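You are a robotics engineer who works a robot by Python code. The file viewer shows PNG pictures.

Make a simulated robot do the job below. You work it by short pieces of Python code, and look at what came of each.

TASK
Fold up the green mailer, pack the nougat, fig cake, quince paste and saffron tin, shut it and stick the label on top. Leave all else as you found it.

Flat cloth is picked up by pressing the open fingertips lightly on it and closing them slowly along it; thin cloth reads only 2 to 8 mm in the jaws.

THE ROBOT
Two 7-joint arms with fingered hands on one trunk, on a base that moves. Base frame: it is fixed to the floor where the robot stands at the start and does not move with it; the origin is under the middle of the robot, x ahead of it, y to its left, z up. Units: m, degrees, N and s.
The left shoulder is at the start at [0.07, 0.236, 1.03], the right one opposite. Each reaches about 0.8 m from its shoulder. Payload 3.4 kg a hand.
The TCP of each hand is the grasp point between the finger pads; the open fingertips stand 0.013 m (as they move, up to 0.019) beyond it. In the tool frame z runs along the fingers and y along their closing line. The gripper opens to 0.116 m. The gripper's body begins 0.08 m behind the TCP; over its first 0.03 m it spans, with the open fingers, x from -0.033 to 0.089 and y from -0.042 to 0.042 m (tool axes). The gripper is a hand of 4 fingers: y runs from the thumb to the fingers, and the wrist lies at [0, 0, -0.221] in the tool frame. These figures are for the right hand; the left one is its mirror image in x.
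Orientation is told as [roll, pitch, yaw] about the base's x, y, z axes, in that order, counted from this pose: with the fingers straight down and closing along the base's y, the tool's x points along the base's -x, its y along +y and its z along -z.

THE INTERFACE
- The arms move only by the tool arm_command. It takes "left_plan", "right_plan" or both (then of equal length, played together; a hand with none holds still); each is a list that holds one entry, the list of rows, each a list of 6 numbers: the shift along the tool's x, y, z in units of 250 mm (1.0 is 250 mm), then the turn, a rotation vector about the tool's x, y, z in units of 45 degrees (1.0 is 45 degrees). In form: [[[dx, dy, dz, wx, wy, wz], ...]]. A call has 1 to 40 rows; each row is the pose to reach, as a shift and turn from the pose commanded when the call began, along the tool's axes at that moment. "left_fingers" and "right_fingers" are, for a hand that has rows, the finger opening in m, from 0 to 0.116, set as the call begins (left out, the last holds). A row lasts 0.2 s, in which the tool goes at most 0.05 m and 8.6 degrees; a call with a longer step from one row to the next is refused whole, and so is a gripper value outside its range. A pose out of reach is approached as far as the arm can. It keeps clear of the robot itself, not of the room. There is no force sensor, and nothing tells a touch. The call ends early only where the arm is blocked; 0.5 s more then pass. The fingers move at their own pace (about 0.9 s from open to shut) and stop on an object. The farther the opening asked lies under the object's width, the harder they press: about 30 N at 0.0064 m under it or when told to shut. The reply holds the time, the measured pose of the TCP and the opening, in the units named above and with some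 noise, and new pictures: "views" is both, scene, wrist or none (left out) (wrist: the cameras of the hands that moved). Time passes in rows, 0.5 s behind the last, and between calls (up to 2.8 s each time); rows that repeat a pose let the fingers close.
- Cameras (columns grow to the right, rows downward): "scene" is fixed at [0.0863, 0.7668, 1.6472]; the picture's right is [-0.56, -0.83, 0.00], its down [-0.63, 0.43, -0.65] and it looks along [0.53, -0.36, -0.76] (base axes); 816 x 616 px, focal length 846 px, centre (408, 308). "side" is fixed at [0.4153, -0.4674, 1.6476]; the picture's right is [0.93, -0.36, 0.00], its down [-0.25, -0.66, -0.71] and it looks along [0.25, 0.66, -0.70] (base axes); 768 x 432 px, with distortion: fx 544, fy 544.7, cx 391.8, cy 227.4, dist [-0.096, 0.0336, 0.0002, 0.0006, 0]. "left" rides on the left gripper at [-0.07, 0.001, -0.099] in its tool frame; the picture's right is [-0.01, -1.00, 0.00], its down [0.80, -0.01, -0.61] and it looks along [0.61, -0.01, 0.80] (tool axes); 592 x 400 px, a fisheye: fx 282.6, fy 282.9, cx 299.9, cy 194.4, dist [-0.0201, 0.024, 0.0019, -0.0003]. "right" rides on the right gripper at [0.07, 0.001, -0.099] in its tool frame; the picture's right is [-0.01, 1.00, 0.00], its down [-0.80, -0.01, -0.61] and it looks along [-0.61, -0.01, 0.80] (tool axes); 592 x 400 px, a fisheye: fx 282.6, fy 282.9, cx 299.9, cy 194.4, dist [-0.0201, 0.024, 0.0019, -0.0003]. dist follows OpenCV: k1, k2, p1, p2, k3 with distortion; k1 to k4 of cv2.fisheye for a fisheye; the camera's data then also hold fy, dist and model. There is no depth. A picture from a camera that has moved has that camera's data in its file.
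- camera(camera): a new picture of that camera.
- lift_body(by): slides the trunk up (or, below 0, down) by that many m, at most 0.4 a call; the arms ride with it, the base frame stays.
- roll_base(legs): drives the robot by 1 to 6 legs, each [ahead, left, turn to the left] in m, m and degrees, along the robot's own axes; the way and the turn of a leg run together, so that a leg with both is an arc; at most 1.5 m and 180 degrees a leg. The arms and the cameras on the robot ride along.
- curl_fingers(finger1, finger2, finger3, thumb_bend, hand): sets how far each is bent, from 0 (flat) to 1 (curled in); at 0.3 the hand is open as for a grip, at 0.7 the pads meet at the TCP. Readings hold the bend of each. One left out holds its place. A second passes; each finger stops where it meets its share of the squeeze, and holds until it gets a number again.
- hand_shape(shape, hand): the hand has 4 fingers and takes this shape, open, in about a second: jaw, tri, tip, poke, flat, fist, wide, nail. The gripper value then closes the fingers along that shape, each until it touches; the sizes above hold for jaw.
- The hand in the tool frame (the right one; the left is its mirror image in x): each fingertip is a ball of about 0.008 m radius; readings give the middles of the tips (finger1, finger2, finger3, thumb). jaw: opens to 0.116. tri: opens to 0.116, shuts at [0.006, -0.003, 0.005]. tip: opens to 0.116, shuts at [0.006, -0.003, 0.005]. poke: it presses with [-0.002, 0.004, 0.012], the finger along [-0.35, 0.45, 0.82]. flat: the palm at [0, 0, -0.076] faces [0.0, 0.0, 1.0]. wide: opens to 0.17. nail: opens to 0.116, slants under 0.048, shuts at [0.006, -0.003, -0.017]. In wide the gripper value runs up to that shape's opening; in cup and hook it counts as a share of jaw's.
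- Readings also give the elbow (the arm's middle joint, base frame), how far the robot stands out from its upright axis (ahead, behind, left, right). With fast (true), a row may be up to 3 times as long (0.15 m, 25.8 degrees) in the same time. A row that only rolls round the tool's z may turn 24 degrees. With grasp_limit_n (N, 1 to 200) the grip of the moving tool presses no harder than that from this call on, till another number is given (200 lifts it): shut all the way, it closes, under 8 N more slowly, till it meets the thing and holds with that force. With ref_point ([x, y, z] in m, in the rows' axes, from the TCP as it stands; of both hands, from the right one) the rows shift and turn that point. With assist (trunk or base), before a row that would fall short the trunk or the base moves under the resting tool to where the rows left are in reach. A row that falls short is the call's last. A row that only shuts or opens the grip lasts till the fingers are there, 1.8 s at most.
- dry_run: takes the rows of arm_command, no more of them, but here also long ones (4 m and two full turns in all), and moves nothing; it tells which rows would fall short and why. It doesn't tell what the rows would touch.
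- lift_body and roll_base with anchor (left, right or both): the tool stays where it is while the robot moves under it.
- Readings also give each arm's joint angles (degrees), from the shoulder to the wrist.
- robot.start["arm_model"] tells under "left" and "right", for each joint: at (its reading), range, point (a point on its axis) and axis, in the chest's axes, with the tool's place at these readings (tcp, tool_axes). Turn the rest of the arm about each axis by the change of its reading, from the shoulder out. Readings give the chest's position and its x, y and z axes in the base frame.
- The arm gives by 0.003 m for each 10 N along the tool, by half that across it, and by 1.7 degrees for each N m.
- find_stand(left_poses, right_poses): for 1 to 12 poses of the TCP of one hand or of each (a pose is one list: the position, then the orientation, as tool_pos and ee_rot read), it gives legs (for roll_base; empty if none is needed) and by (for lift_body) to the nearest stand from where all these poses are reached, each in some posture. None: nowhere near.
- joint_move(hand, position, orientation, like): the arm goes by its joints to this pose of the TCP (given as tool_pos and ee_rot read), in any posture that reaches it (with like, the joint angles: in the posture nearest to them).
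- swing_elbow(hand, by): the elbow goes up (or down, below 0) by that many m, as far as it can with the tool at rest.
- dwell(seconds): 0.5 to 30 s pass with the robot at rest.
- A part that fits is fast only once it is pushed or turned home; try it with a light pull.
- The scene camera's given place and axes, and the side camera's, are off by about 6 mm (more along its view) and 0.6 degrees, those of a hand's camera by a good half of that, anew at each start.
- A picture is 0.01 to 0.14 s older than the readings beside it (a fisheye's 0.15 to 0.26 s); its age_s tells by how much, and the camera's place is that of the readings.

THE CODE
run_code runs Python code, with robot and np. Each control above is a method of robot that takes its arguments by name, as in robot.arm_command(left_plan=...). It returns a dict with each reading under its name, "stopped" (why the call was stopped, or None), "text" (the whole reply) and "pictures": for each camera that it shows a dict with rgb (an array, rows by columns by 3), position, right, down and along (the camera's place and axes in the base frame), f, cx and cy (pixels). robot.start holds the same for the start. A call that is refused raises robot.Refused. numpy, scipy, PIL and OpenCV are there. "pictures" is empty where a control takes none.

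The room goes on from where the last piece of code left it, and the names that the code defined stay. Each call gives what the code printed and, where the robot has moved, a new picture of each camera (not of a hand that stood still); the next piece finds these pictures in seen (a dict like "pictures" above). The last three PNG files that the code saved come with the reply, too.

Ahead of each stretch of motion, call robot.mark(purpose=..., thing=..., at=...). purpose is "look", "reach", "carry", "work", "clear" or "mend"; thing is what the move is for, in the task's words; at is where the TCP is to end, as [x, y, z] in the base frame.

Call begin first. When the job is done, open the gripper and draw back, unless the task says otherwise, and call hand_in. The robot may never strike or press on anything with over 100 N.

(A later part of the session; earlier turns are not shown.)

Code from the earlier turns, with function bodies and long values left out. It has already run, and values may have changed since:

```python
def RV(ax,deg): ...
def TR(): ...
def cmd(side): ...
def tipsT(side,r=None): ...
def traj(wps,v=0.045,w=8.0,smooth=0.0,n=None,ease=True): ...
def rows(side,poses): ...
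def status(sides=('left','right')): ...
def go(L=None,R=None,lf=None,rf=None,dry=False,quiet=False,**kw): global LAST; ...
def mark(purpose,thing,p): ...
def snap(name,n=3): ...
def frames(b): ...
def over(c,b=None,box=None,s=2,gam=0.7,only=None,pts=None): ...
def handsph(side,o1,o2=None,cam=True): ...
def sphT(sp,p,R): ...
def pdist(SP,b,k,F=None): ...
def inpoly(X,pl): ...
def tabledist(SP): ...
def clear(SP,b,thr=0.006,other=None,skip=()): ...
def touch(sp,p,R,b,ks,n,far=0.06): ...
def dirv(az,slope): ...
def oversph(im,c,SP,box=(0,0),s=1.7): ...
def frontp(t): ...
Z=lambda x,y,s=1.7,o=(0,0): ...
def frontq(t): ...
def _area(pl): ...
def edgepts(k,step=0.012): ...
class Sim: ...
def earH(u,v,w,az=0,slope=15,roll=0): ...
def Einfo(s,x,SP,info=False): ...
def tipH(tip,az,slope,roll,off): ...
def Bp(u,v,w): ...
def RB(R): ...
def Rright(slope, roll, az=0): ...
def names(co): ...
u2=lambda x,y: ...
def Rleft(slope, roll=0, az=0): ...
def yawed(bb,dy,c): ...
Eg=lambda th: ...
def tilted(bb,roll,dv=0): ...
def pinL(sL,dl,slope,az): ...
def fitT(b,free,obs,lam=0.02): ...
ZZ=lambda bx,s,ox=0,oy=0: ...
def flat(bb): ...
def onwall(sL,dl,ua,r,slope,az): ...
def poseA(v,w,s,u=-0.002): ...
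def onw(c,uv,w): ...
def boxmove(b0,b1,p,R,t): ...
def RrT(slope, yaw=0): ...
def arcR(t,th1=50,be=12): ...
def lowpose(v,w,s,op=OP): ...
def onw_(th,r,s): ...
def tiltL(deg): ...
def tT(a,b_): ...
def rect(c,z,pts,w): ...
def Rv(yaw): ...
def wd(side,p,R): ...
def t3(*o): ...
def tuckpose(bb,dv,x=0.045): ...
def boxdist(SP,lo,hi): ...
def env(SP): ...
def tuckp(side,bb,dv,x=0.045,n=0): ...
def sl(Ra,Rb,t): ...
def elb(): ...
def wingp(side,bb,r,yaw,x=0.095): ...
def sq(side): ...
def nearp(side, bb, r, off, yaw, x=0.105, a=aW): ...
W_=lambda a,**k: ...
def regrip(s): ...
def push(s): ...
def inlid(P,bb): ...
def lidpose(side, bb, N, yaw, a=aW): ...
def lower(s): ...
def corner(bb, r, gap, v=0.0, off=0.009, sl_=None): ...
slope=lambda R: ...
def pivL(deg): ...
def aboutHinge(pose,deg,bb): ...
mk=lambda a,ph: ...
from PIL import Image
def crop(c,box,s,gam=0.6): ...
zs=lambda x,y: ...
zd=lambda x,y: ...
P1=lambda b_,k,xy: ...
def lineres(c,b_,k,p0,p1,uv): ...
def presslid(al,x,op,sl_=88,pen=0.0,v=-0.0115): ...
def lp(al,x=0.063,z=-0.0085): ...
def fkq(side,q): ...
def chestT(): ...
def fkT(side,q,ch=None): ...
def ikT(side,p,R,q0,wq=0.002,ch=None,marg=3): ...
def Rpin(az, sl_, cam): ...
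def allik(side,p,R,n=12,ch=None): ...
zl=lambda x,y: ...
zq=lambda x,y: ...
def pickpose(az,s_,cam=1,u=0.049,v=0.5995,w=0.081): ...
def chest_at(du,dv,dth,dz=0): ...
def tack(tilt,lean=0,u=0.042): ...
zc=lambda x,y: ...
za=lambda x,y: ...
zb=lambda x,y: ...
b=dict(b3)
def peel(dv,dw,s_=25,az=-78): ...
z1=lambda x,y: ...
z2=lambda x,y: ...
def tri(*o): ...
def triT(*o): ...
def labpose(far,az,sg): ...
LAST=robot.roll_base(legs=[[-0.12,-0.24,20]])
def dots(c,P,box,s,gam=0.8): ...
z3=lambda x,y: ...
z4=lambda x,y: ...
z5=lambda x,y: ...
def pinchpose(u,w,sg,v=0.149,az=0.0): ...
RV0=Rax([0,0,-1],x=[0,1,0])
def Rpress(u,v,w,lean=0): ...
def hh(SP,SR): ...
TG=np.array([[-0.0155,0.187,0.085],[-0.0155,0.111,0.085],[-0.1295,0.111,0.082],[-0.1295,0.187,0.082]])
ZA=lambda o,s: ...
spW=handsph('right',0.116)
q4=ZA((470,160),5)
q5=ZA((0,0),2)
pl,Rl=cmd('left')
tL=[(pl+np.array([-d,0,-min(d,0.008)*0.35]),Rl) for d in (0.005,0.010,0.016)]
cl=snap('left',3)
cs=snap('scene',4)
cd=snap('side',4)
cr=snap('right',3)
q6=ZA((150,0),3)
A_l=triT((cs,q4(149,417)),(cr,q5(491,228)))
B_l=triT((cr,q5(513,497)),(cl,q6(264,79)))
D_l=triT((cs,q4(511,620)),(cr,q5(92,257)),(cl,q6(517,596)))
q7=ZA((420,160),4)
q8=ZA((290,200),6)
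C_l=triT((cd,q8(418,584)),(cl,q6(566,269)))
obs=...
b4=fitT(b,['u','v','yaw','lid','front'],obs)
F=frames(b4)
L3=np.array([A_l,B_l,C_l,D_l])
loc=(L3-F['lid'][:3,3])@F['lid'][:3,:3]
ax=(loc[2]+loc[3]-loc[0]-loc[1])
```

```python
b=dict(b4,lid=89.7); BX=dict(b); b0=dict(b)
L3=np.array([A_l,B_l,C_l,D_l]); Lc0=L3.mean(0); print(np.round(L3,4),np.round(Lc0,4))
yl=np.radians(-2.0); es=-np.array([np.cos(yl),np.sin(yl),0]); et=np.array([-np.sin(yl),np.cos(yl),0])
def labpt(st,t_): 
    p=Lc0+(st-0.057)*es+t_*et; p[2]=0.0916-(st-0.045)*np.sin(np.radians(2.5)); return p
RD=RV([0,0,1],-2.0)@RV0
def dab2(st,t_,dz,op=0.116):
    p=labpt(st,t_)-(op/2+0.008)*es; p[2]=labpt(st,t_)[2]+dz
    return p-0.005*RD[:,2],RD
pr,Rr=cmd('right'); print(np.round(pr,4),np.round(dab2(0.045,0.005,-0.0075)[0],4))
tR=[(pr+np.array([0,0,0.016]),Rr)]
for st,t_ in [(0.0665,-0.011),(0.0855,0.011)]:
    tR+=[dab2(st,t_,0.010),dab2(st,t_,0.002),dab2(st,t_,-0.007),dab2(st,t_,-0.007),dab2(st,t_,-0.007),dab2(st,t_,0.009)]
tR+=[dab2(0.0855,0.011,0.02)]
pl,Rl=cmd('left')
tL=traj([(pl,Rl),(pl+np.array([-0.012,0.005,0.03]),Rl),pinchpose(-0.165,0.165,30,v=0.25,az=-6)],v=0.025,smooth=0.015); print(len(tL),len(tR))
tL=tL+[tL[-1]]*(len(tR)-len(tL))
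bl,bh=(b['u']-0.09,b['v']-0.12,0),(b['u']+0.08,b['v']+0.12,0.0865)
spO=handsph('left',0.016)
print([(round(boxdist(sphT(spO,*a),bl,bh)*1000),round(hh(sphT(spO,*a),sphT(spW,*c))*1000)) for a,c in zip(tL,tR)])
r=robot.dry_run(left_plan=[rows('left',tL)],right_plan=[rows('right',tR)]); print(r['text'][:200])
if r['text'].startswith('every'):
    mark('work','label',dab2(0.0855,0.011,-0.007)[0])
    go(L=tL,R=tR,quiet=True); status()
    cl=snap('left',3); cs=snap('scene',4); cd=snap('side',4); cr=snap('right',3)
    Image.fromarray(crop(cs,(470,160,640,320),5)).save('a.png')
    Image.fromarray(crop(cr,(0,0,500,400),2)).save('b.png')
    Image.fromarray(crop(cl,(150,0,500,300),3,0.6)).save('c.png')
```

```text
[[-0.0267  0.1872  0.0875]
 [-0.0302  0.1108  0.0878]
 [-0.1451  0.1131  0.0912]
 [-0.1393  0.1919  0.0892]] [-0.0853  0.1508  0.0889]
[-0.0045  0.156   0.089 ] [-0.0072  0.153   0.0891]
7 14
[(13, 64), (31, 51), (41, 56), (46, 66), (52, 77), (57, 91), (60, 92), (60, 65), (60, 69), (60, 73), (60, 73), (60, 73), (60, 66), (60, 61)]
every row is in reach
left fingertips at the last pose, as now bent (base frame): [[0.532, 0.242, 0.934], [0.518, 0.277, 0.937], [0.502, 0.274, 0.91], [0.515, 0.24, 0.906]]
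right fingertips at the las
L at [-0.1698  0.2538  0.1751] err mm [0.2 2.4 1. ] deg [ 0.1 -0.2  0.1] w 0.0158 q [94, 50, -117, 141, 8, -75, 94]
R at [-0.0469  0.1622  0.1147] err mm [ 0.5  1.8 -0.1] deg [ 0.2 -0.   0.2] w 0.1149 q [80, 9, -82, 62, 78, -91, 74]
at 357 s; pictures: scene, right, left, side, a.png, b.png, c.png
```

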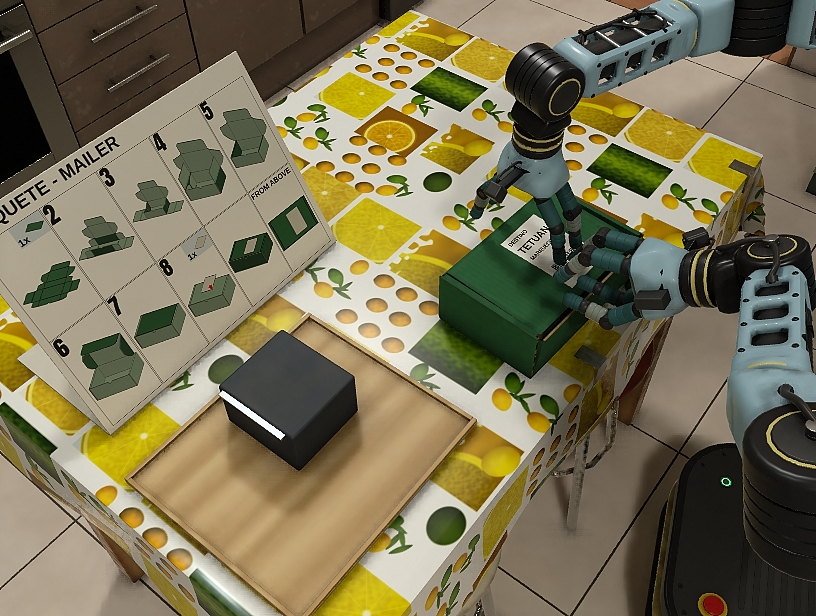

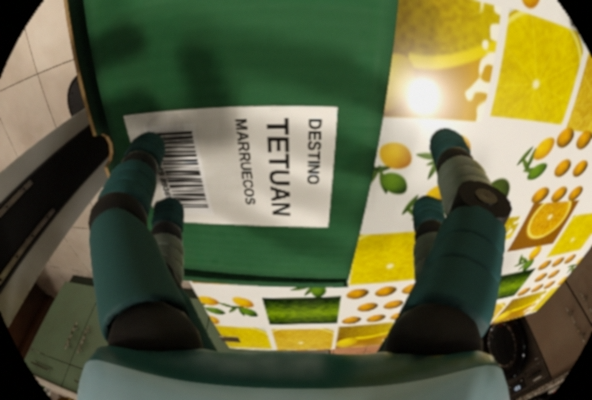

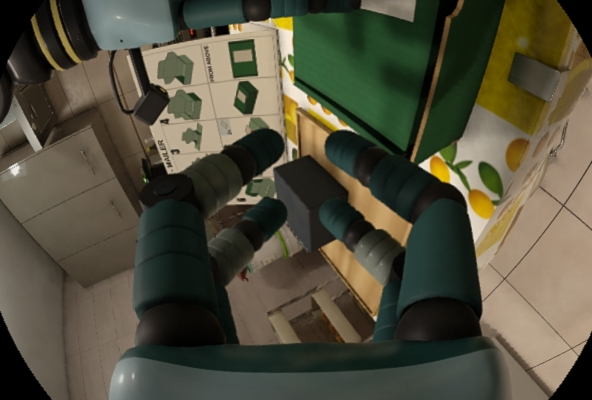

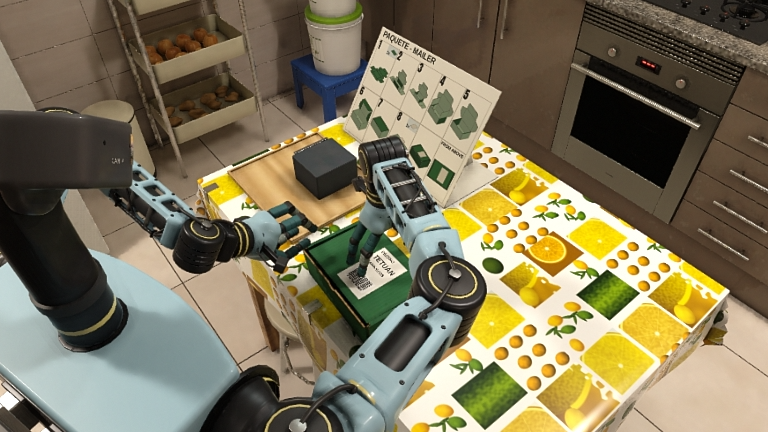

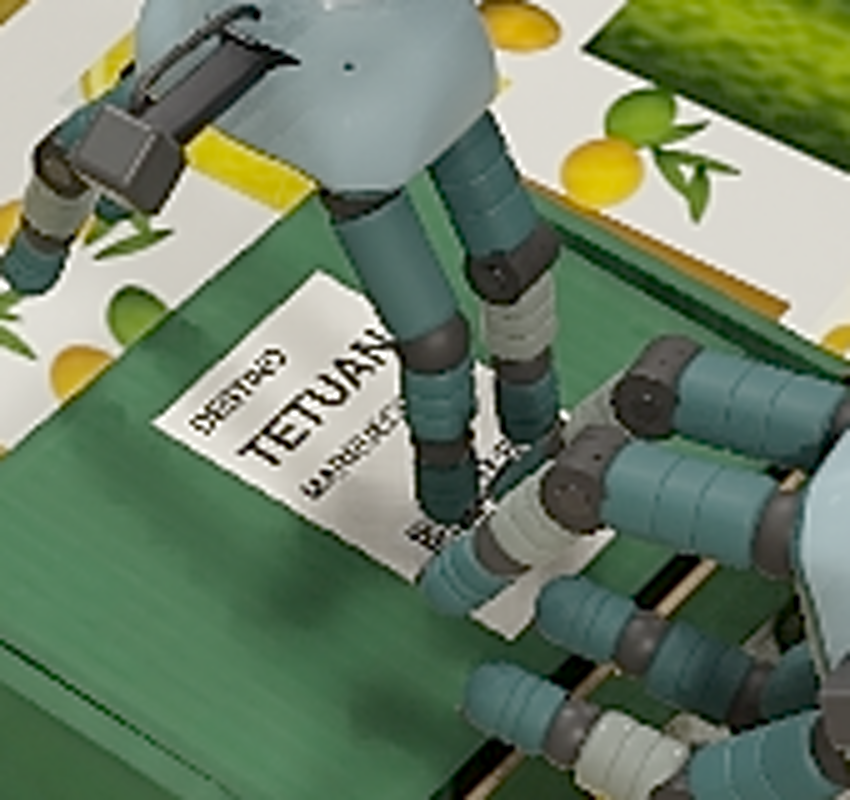

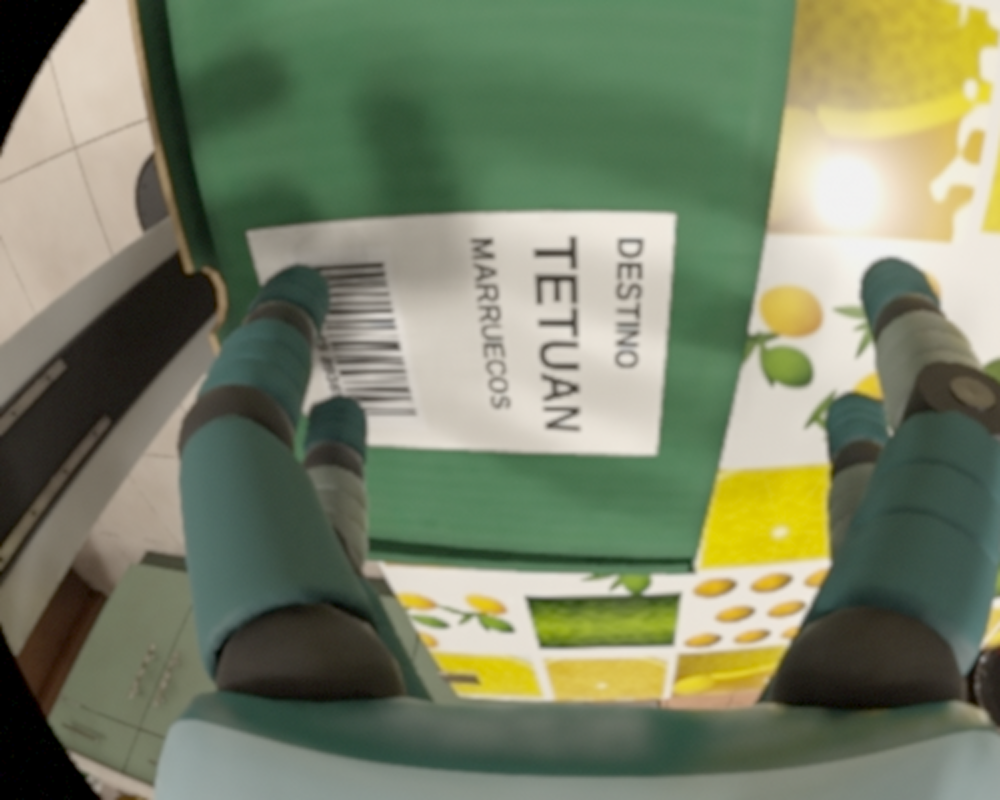

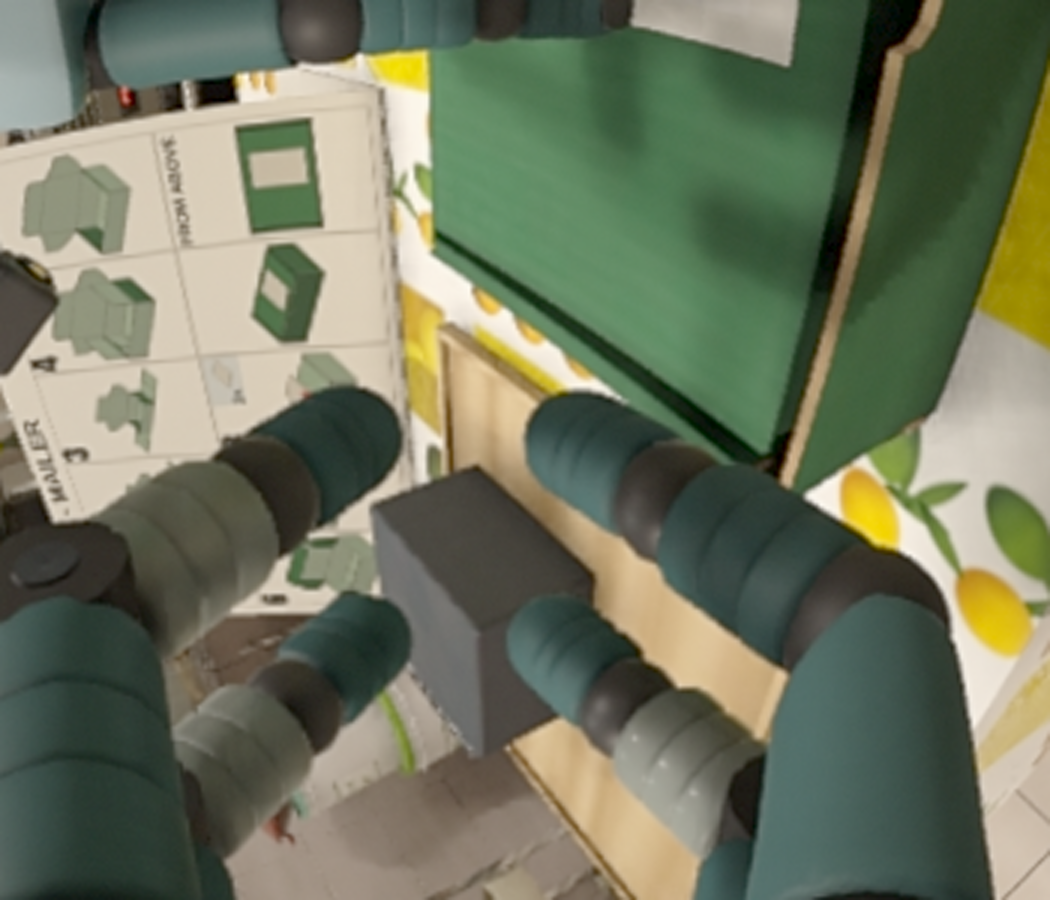

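```python
R4=RV([0,1,0],-2.3)@RD
def dab4(t_,dz):
    p=labpt(0.057,t_); p[2]+=dz; return p-0.005*R4[:,2],R4
pl,Rl=cmd('left')
tL=traj([(pl,Rl),(np.array([-0.145,0.32,0.195]),Rpin(0,30,1)),(np.array([-0.12,0.42,0.21]),Rpin(0,30,1))],v=0.035,smooth=0.02)
n=len(tL); tR=traj([cmd('right'),dab4(0.012,0.016)],n=n)
r=robot.dry_run(left_plan=[rows('left',tL)],right_plan=[rows('right',tR)]); print(n,r['text'][:200])
if r['text'].startswith('every'):
    mark('work','label',dab4(0.012,-0.006)[0])
    go(L=tL,R=tR,lf=0.06,rf=0.084,quiet=True); status()
    tp=np.array(tipsT('right')); print(np.round(tp,4)); print('stations',np.round((tp-Lc0)@es+0.057,4),'t',np.round((tp-Lc0)@et,4))
    cs=snap('scene',4); cr=snap('right',3)
    Image.fromarray(crop(cs,(470,160,640,320),5)).save('a.png')
```

```text
7 every row is in reach
left fingertips at the last pose, as now bent (base frame): [[0.526, 0.418, 0.971], [0.515, 0.454, 0.971], [0.499, 0.449, 0.943], [0.51, 0.414, 0.944]]
right fingertips at the la
L at [-0.1199  0.4209  0.209 ] err mm [ 0.1  0.9 -1. ] deg [-0.2 -0.1  0.2] w 0.0592 q [106, 76, -120, 123, 34, -30, 62]
R at [-0.086   0.1632  0.1129] err mm [-0.9  0.5  0.8] deg [-0.1  0.2  0.2] w 0.0827 q [79, 12, -84, 74, 77, -91, 83]
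[[-0.0352  0.1803  0.1102]
 [-0.0364  0.1427  0.1098]
 [-0.1365  0.146   0.1073]
 [-0.1344  0.1828  0.107 ]]
stations [0.008  0.0078 0.108  0.1071] t [ 0.0313 -0.0063 -0.0065  0.0304]
at 360 s; pictures: scene, right, left, side, a.png
```

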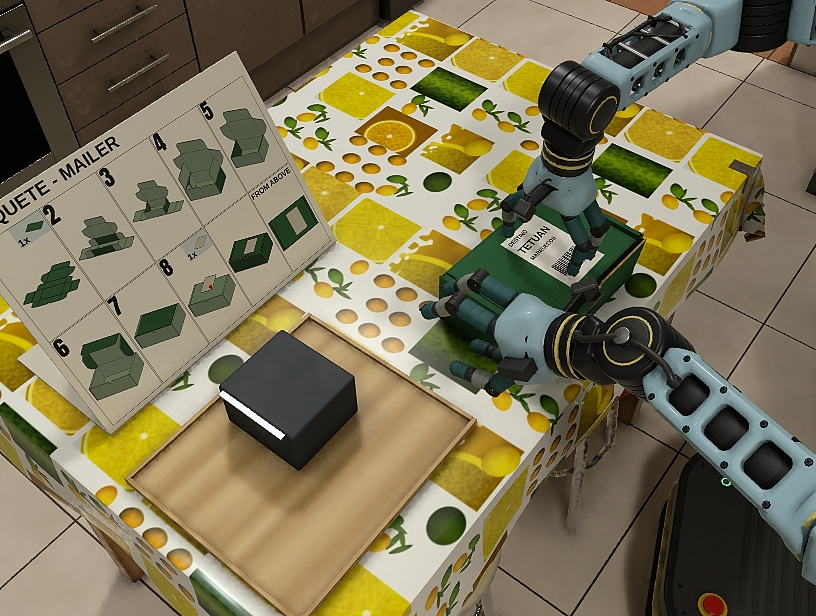

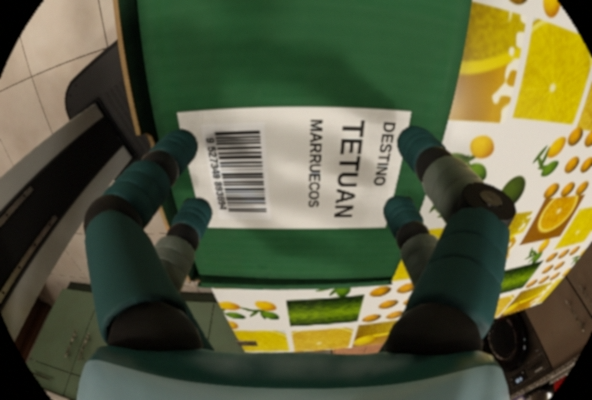

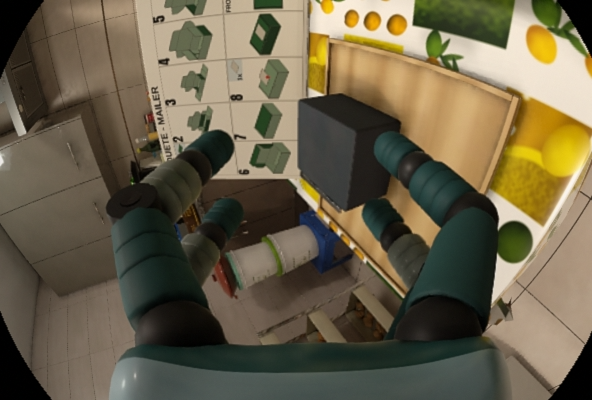

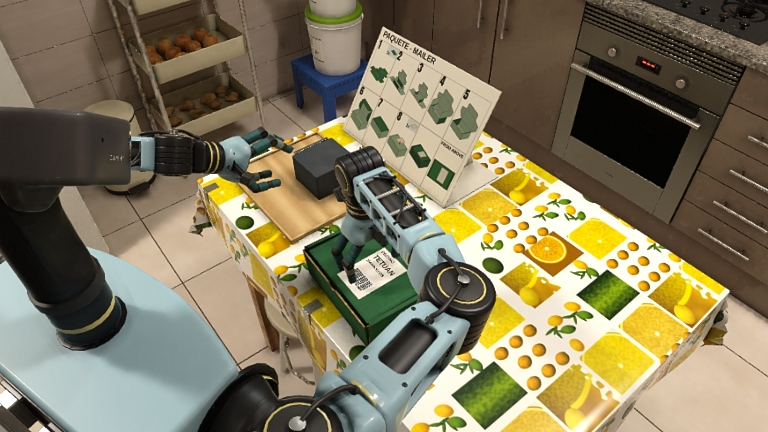

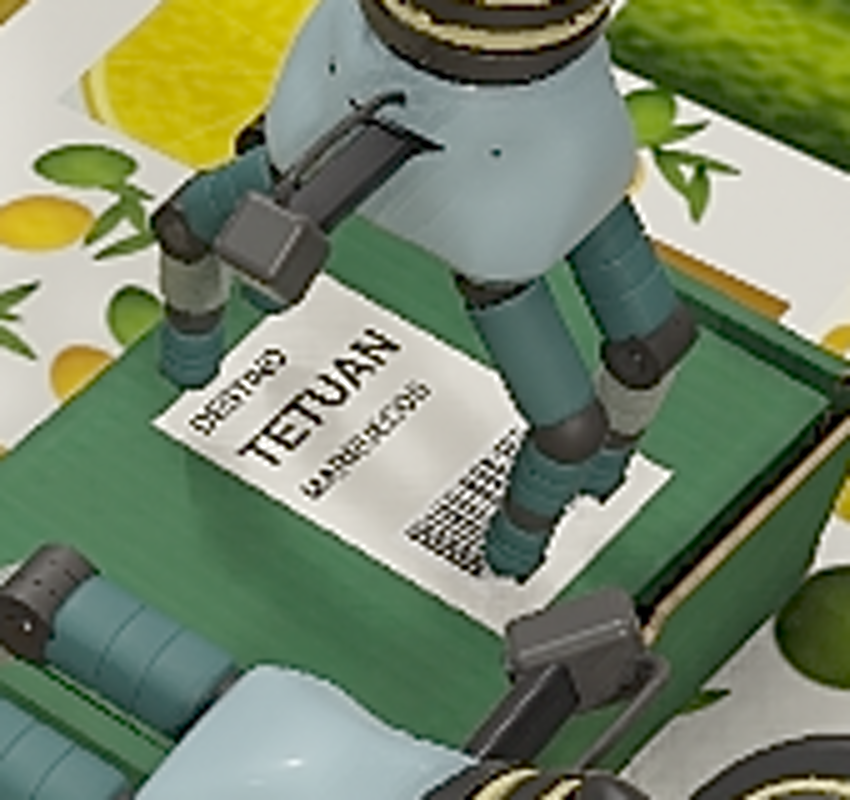

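```python
tR=[dab4(0.012,0.007),dab4(0.012,0.0),dab4(0.012,-0.0055)]
mark('work','label',tR[-1][0])
go(R=tR,quiet=True); status(); print(np.round(tipsT('right'),4),LAST['right_bend'])
cs=snap('scene',4); cr=snap('right',3); cd=snap('side',3)
Image.fromarray(crop(cs,(470,160,650,330),5)).save('a.png')
Image.fromarray(crop(cd,(290,210,440,350),6)).save('b.png')
```

```text
L at [-0.1221  0.4213  0.2095] err mm [-2.1  1.3 -0.5] deg [-0.2 -0.1  0.2] w 0.0592 q [106, 76, -120, 122, 34, -30, 62]
R at [-0.0849  0.1637  0.0963] err mm [0.2 0.9 5.7] deg [ 0.1  0.5 -0. ] w 0.083 q [78, 11, -84, 73, 76, -89, 82]
[[-0.0332  0.1809  0.0938]
 [-0.0354  0.143   0.0929]
 [-0.1355  0.1467  0.0909]
 [-0.1341  0.1851  0.0894]] [0.41, 0.41, 0.41, 0.41]
at 361 s; pictures: scene, right, side, a.png, b.png
```

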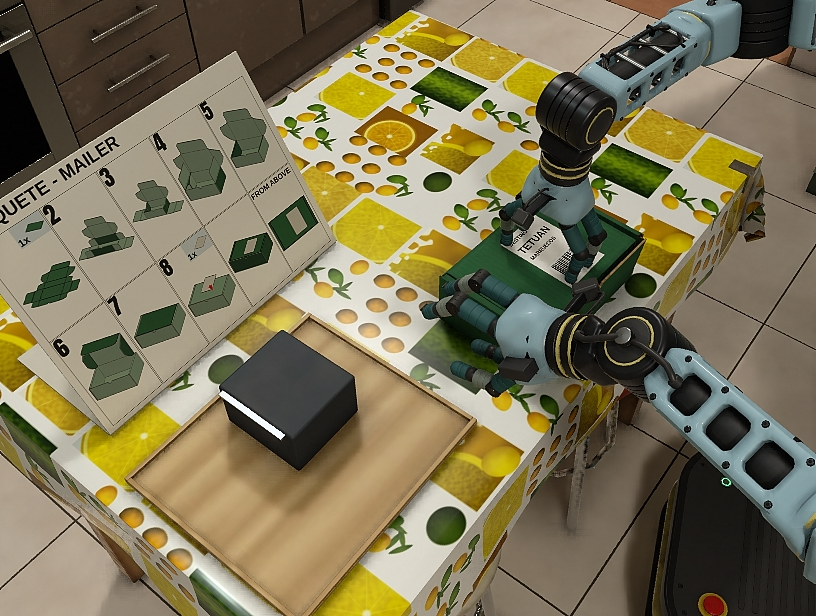

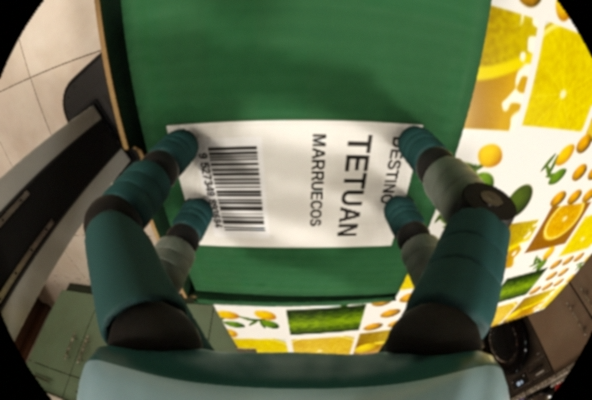

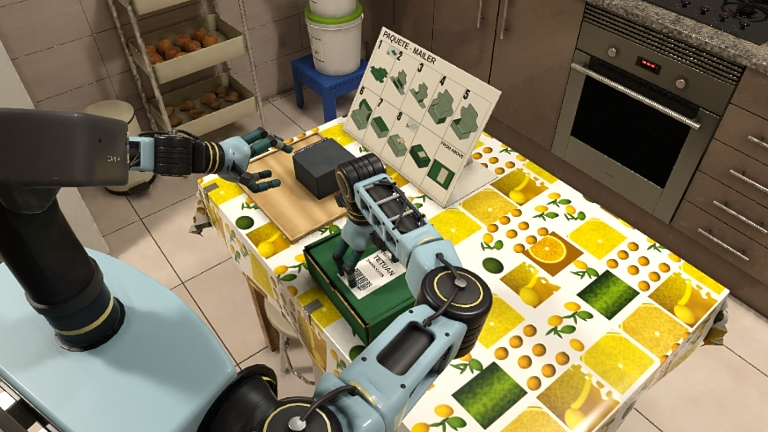

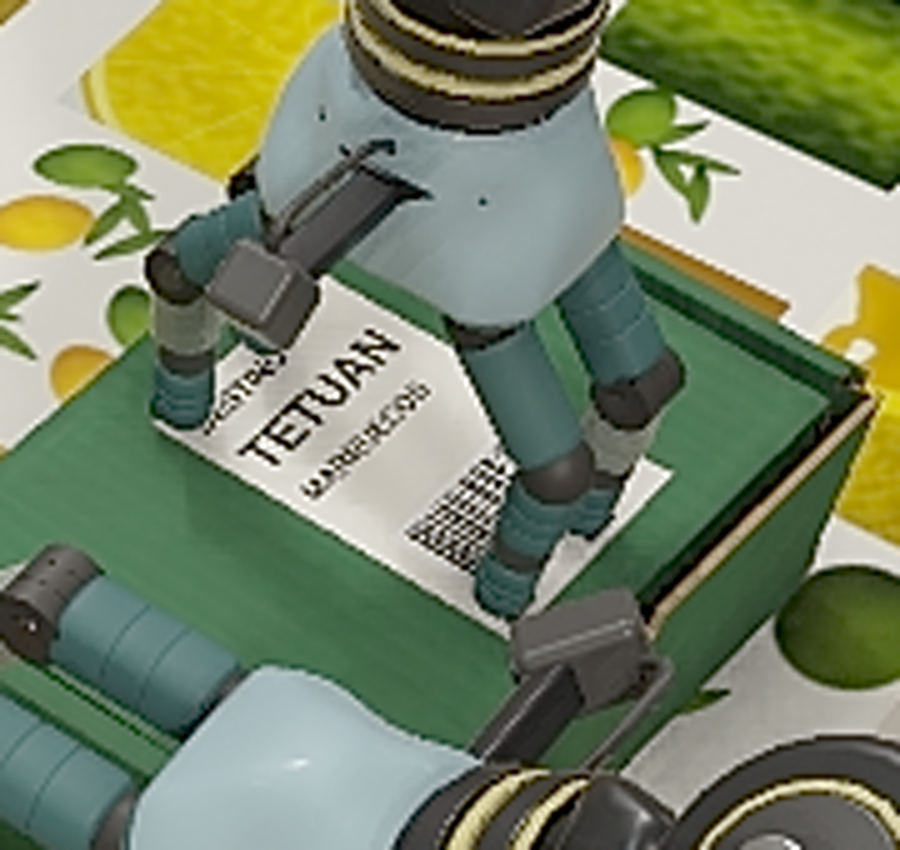

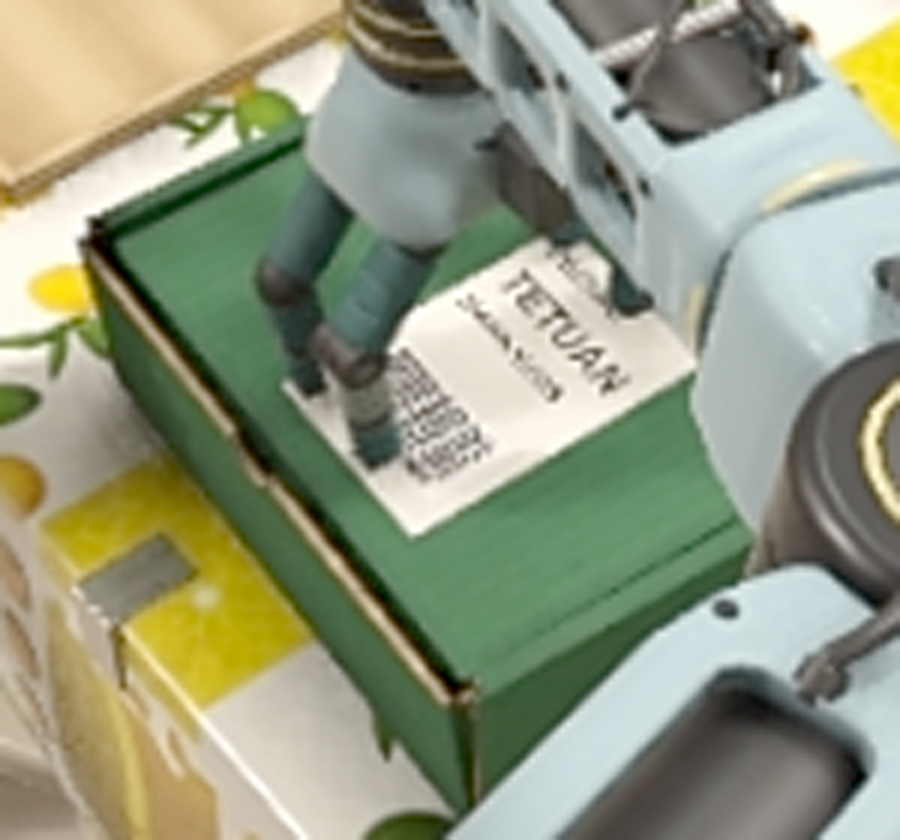

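```python
R2t=RV([0,1,0],-4.5)@RD
def dab2(st,t_,dz,op=0.083):
    p=labpt(st,t_)+np.array([0,0,dz+0.0005]); return p-R2t@np.array([0,-(op/2+0.008),0.005]),R2t
print(np.round(R2t[:,1],2),np.round(dab2(0.076,0,0)[0],4))
tR=[dab4(0.012,0.008),dab4(-0.012,0.009),dab4(-0.012,0.001),dab4(-0.012,-0.0055),dab4(-0.012,-0.0055),dab4(-0.012,-0.0055),dab4(-0.012,0.008)]
for st,t_ in [(0.080,-0.012),(0.060,0.012),(0.040,-0.012),(0.028,0.012)]:
    tR+=[dab2(st,t_,0.009),dab2(st,t_,0.001),dab2(st,t_,-0.006),dab2(st,t_,-0.006),dab2(st,t_,0.008)]
pe,Re=tR[-1]
tR+=traj([(pe,Re),(pe+np.array([-0.01,-0.005,0.05]),Re),(np.array([-0.12,-0.07,0.23]),RV([0,0,1],10)@tack(15)[1])],smooth=0.02)
r=robot.dry_run(right_plan=[rows('right',tR)]); print(len(tR),r['text'][:200])
if r['text'].startswith('every'):
    k=27
    mark('work','label',tR[k-2][0])
    go(R=tR[:k],quiet=True); status()
    cs=snap('scene',4); cr=snap('right',3); cd=snap('side',3)
    Image.fromarray(crop(cs,(470,160,650,330),5)).save('a.png')
    Image.fromarray(crop(cr,(0,0,500,400),2)).save('b.png')
```

```text
[ 1.   -0.03  0.08] [-0.0554  0.1497  0.0996]
35 every row is in reach
right fingertips at the last pose, as now bent (base frame): [[0.696, 0.006, 0.981], [0.712, -0.027, 0.971], [0.624, -0.074, 0.972], [0.607, -0.041, 0.981]]
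L at [-0.1215  0.4216  0.2095] err mm [-1.5  1.6 -0.5] deg [-0.2 -0.1  0.2] w 0.0592 q [109, 76, -122, 123, 34, -29, 63]
R at [-0.0084  0.1621  0.1098] err mm [-1.4  2.1  0.1] deg [-0.2  0.1  0.2] w 0.083 q [80, 6, -82, 53, 74, -88, 68]
at 367 s; pictures: scene, right, side, a.png, b.png
```

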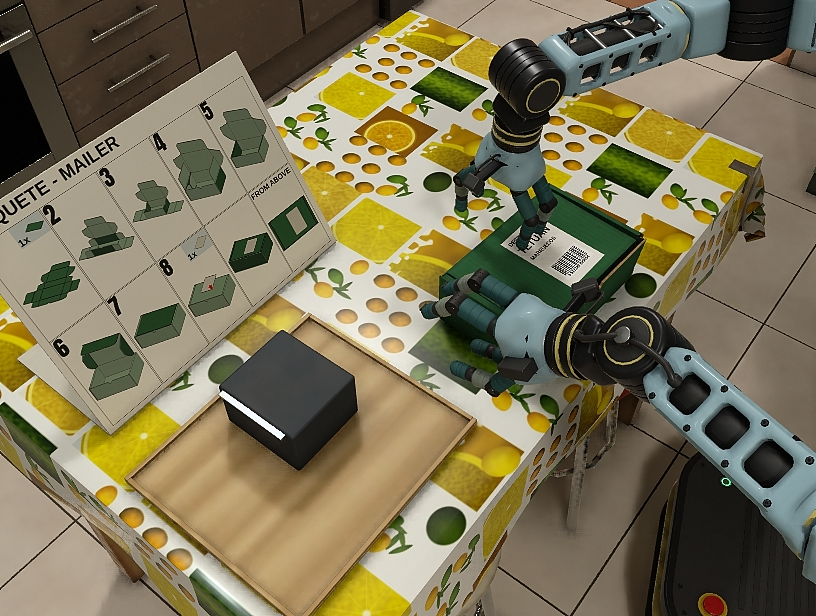

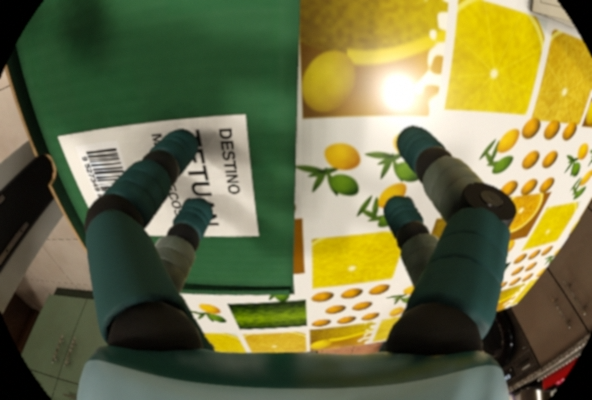

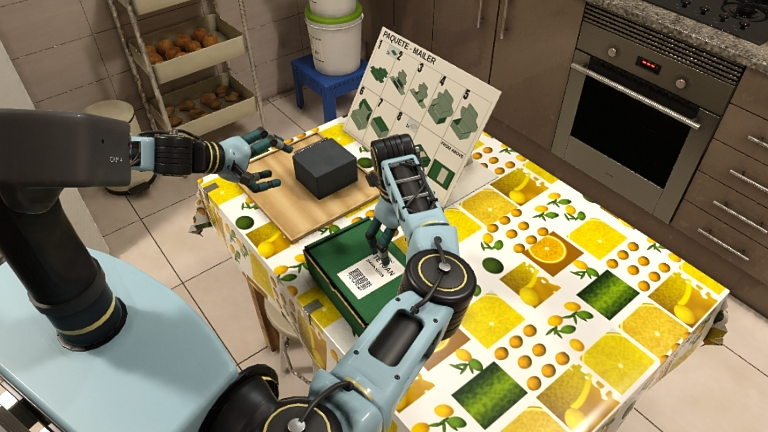

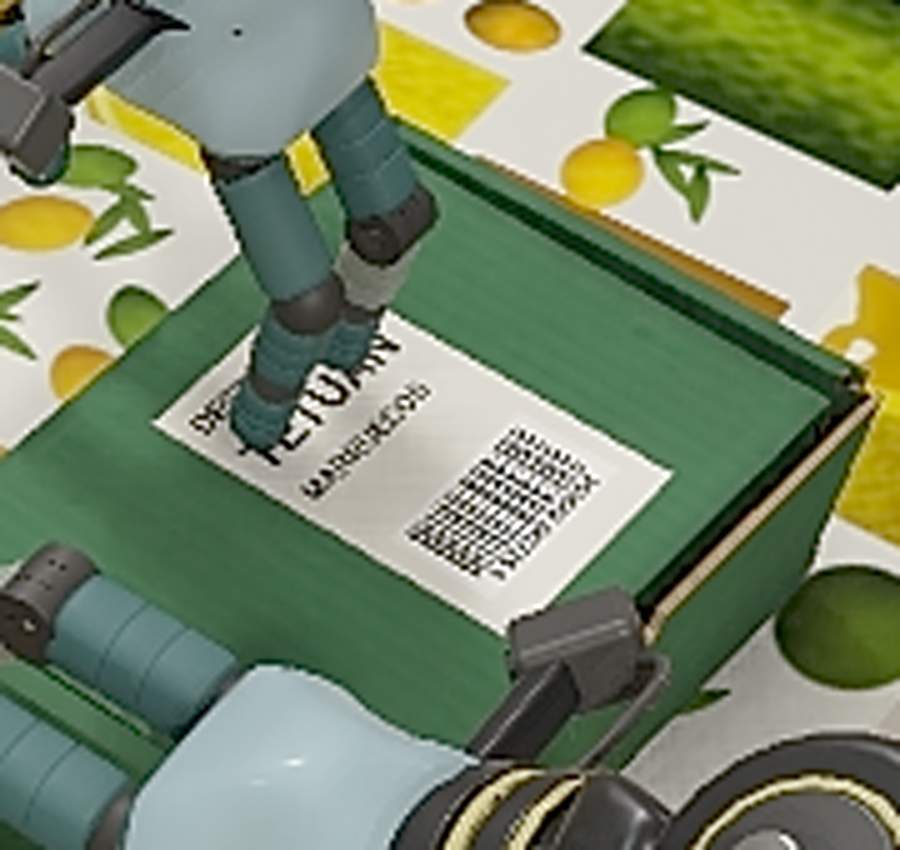

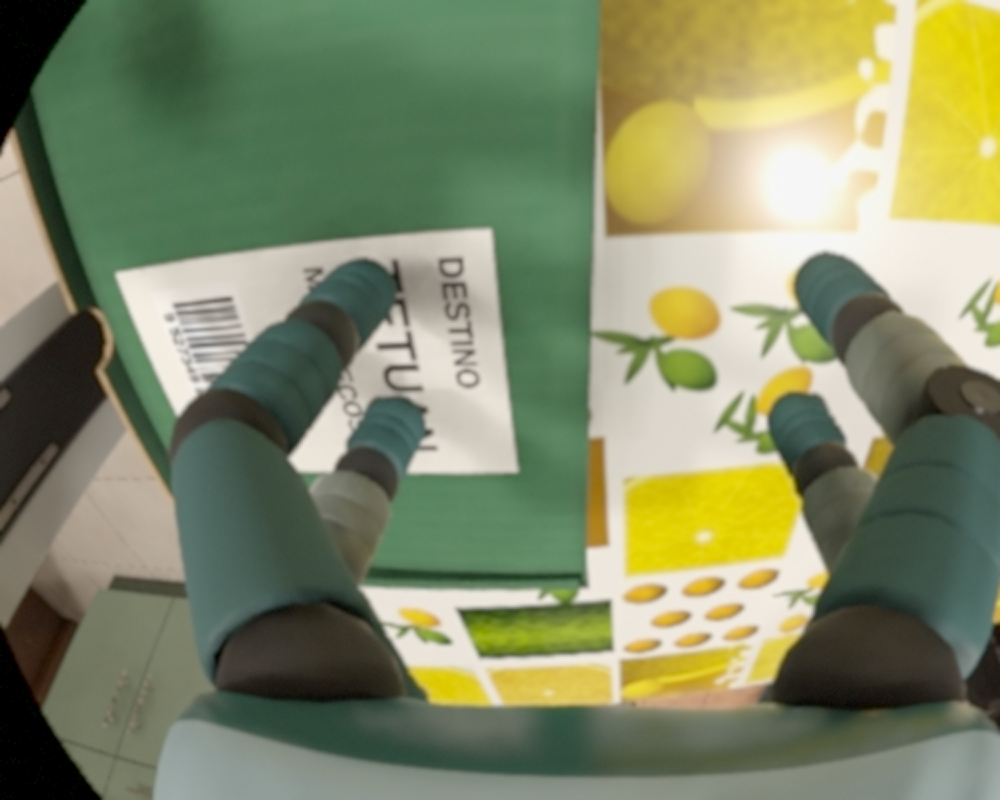

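```python
mark('clear','green mailer',tR[-1][0])
go(R=tR[27:],rf=0.10,quiet=True); status()
cs=snap('scene',4); cd=snap('side',4); cr=snap('right',3)
Image.fromarray(crop(cs,(420,160,670,390),4)).save('a.png')
Image.fromarray(crop(cd,(290,200,450,360),6)).save('b.png')
s0=robot.start['pictures']
Image.fromarray(np.hstack([np.asarray(s0['scene']['rgb']),np.asarray(cs['rgb']).astype(np.uint8)])).save('c.png')
```

```text
L at [-0.121   0.4215  0.2089] err mm [-1.   1.5 -1.1] deg [0.  0.  0.3] w 0.0592 q [109, 76, -122, 122, 34, -29, 63]
R at [-0.1194 -0.0713  0.2313] err mm [ 0.6 -1.3  1.3] deg [ 0.2 -0.1  0.2] w 0.0998 q [78, 71, -64, 121, 102, -91, 60]
at 369 s; pictures: scene, right, side, a.png, b.png, c.png
```

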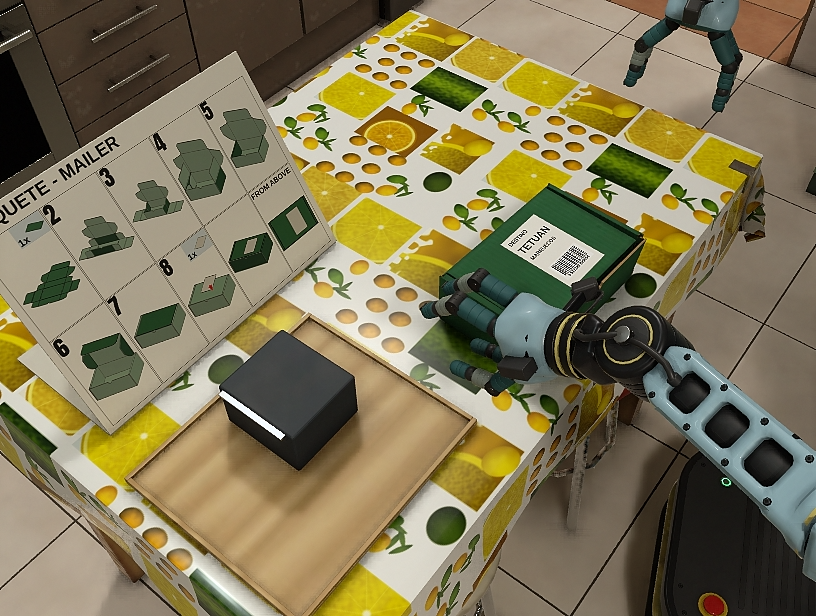

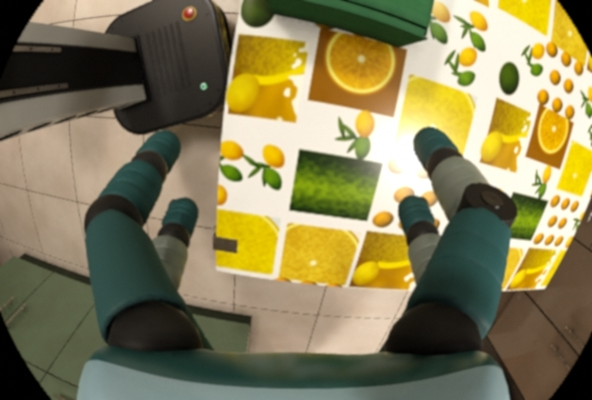

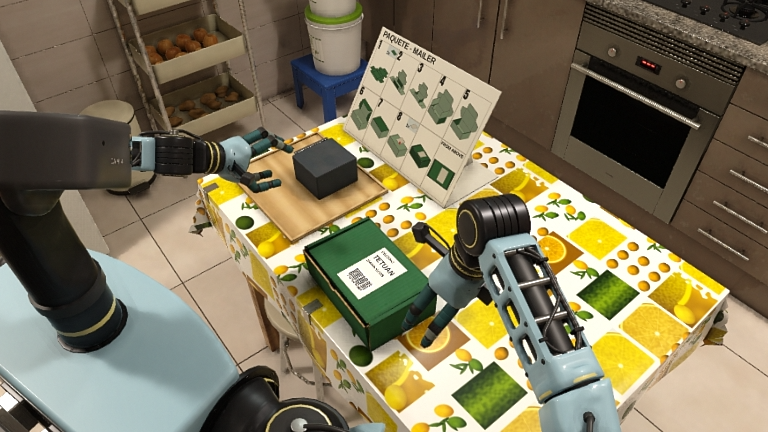

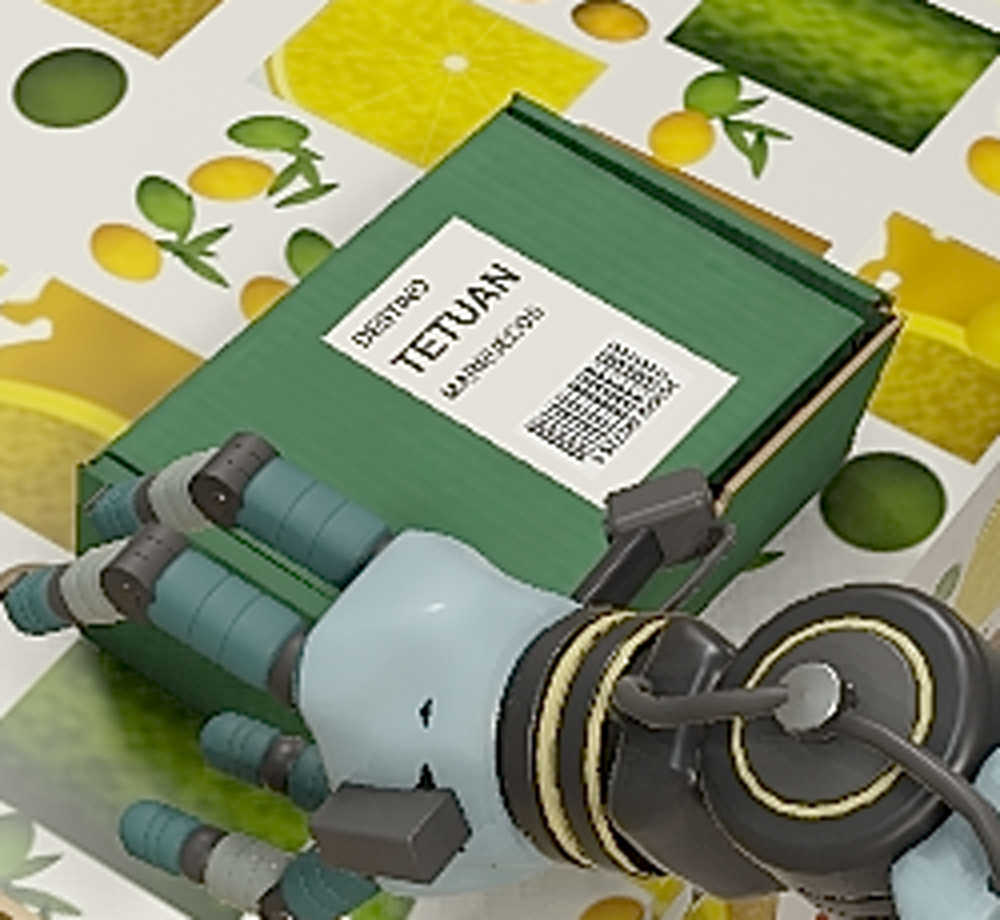

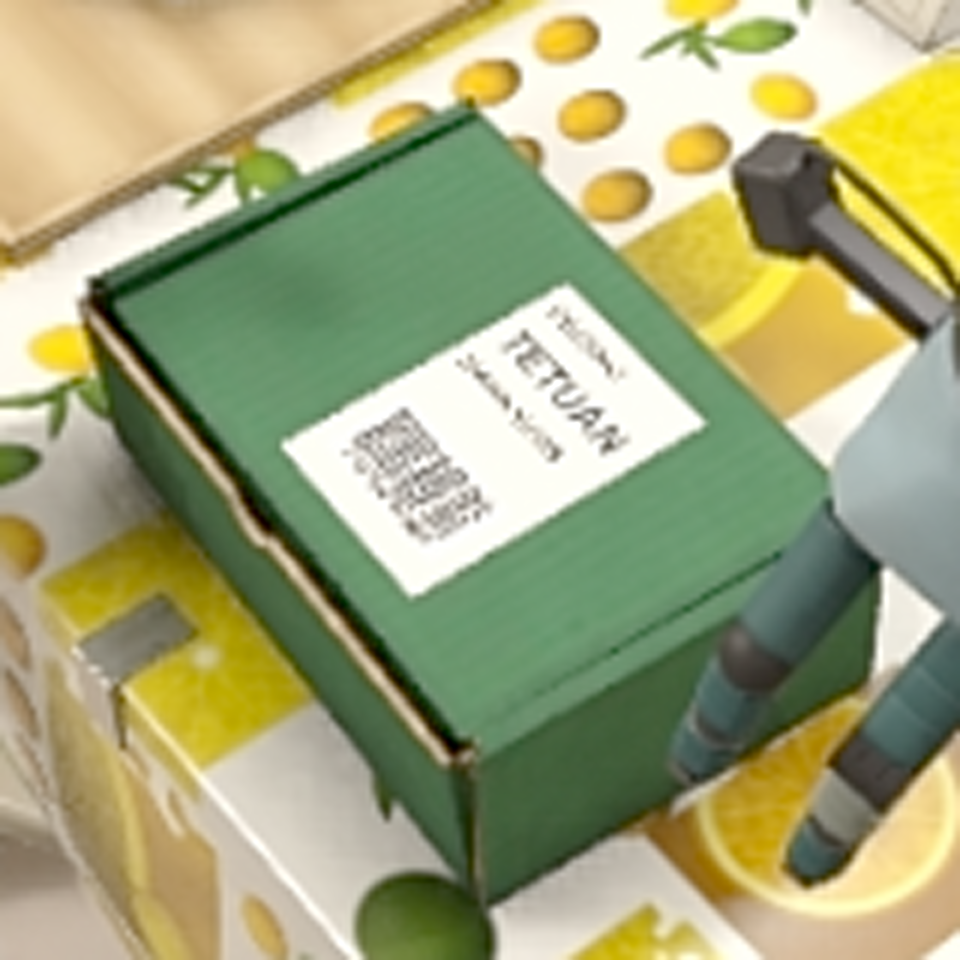

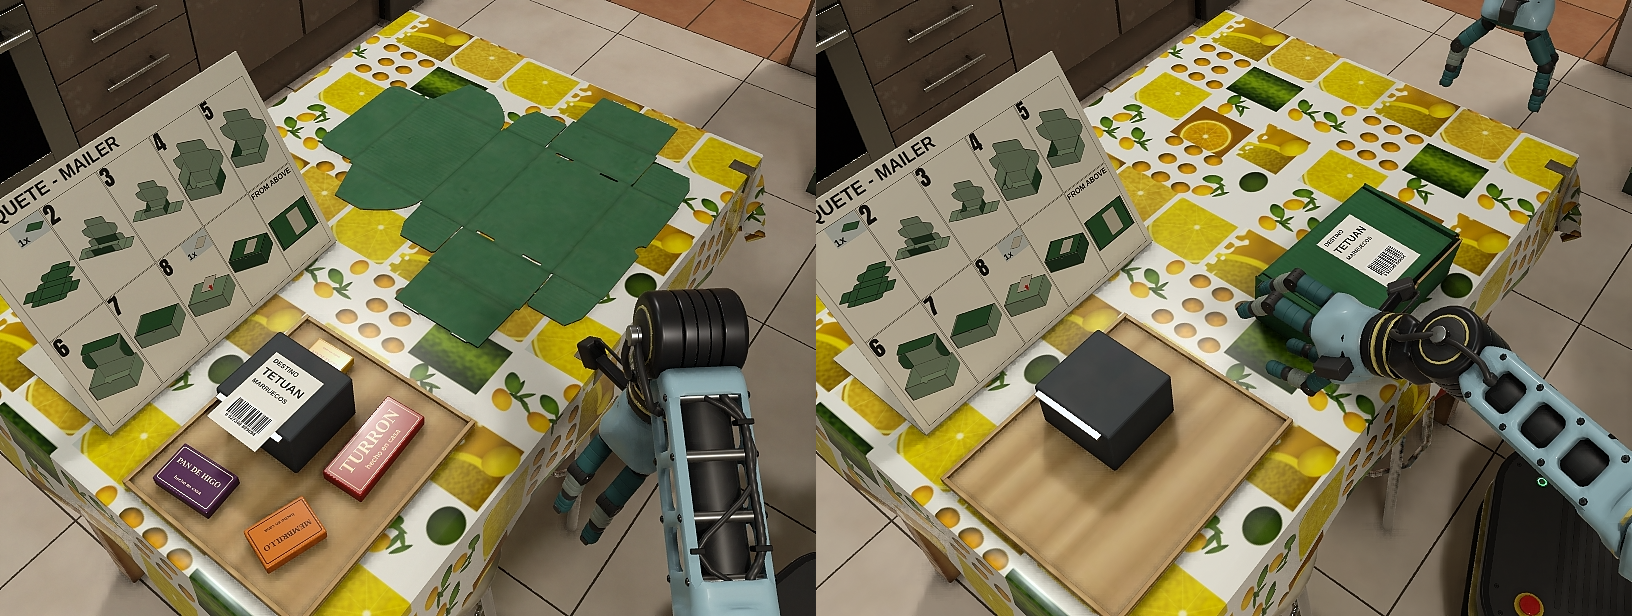

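```python
q9=ZA((420,160),4); q10=ZA((290,200),6)
Lf=np.array([triT((cs,q9(*a_)),(cd,q10(*c_))) for a_,c_ in [((321,338),(570,283)),((454,215),(707,423)),((739,379),(411,598))]])
print(Lf)
obs=[(cs,'lid',(0,-0.107),q9(506,112)),(cs,'lid',(0.1505,-0.107),q9(863,320)),(cd,'lid',(0.1505,0.107),q10(114,303)),(cd,'lid',(0,0.107),q10(478,118)),(cs,'front',(-0.084,-0.1172),q9(905,318)),(cd,'front',(-0.084,0.1172),q10(82,303)),(cd,'front',(-0.084,-0.1172),q10(456,762)),(cd,'front',(0,-0.1172),q10(488,908))]
b5=fitT(b,['u','v','yaw','lid','front'],obs); print('alpha',b5['lid']+b5['back']-90)
F=frames(b5); print(np.round((Lf-F['lid'][:3,3])@F['lid'][:3,:3],4))
print('label slope',np.degrees(np.arctan2(Lf[1,2]-Lf[2,2],np.linalg.norm(Lf[1,:2]-Lf[2,:2]))))
print(LAST['left_gripper_width'],LAST['right_gripper_width'])
```

```text
res px [0.1 0.2]
  res px [0. 0.]
  res px [0.1 0.1]
[[-0.0273  0.1865  0.0855]
 [-0.0309  0.1102  0.0858]
 [-0.1459  0.1161  0.0824]]
{'u': -0.0804, 'v': 0.1669, 'yaw': -4.3, 'lid': 88.3, 'front': 83.7} res [-0.7  0.3  1.   0.2 -0.2  0.1  1.2  0.1 -0.  -2.  -0.7 -2.2 -0.3  0.8  0.1 -0.7]
alpha 91.12686388701911
[[ 0.0208  0.0235 -0.001 ]
 [ 0.0187 -0.0529 -0.0013]
 [ 0.1339 -0.0555 -0.0001]]
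label slope 1.691245832794222
0.0592 0.0998
at 369 s; pictures: none, as the robot has not moved
```

Request:
hand_in()

```text
Handed in.
```

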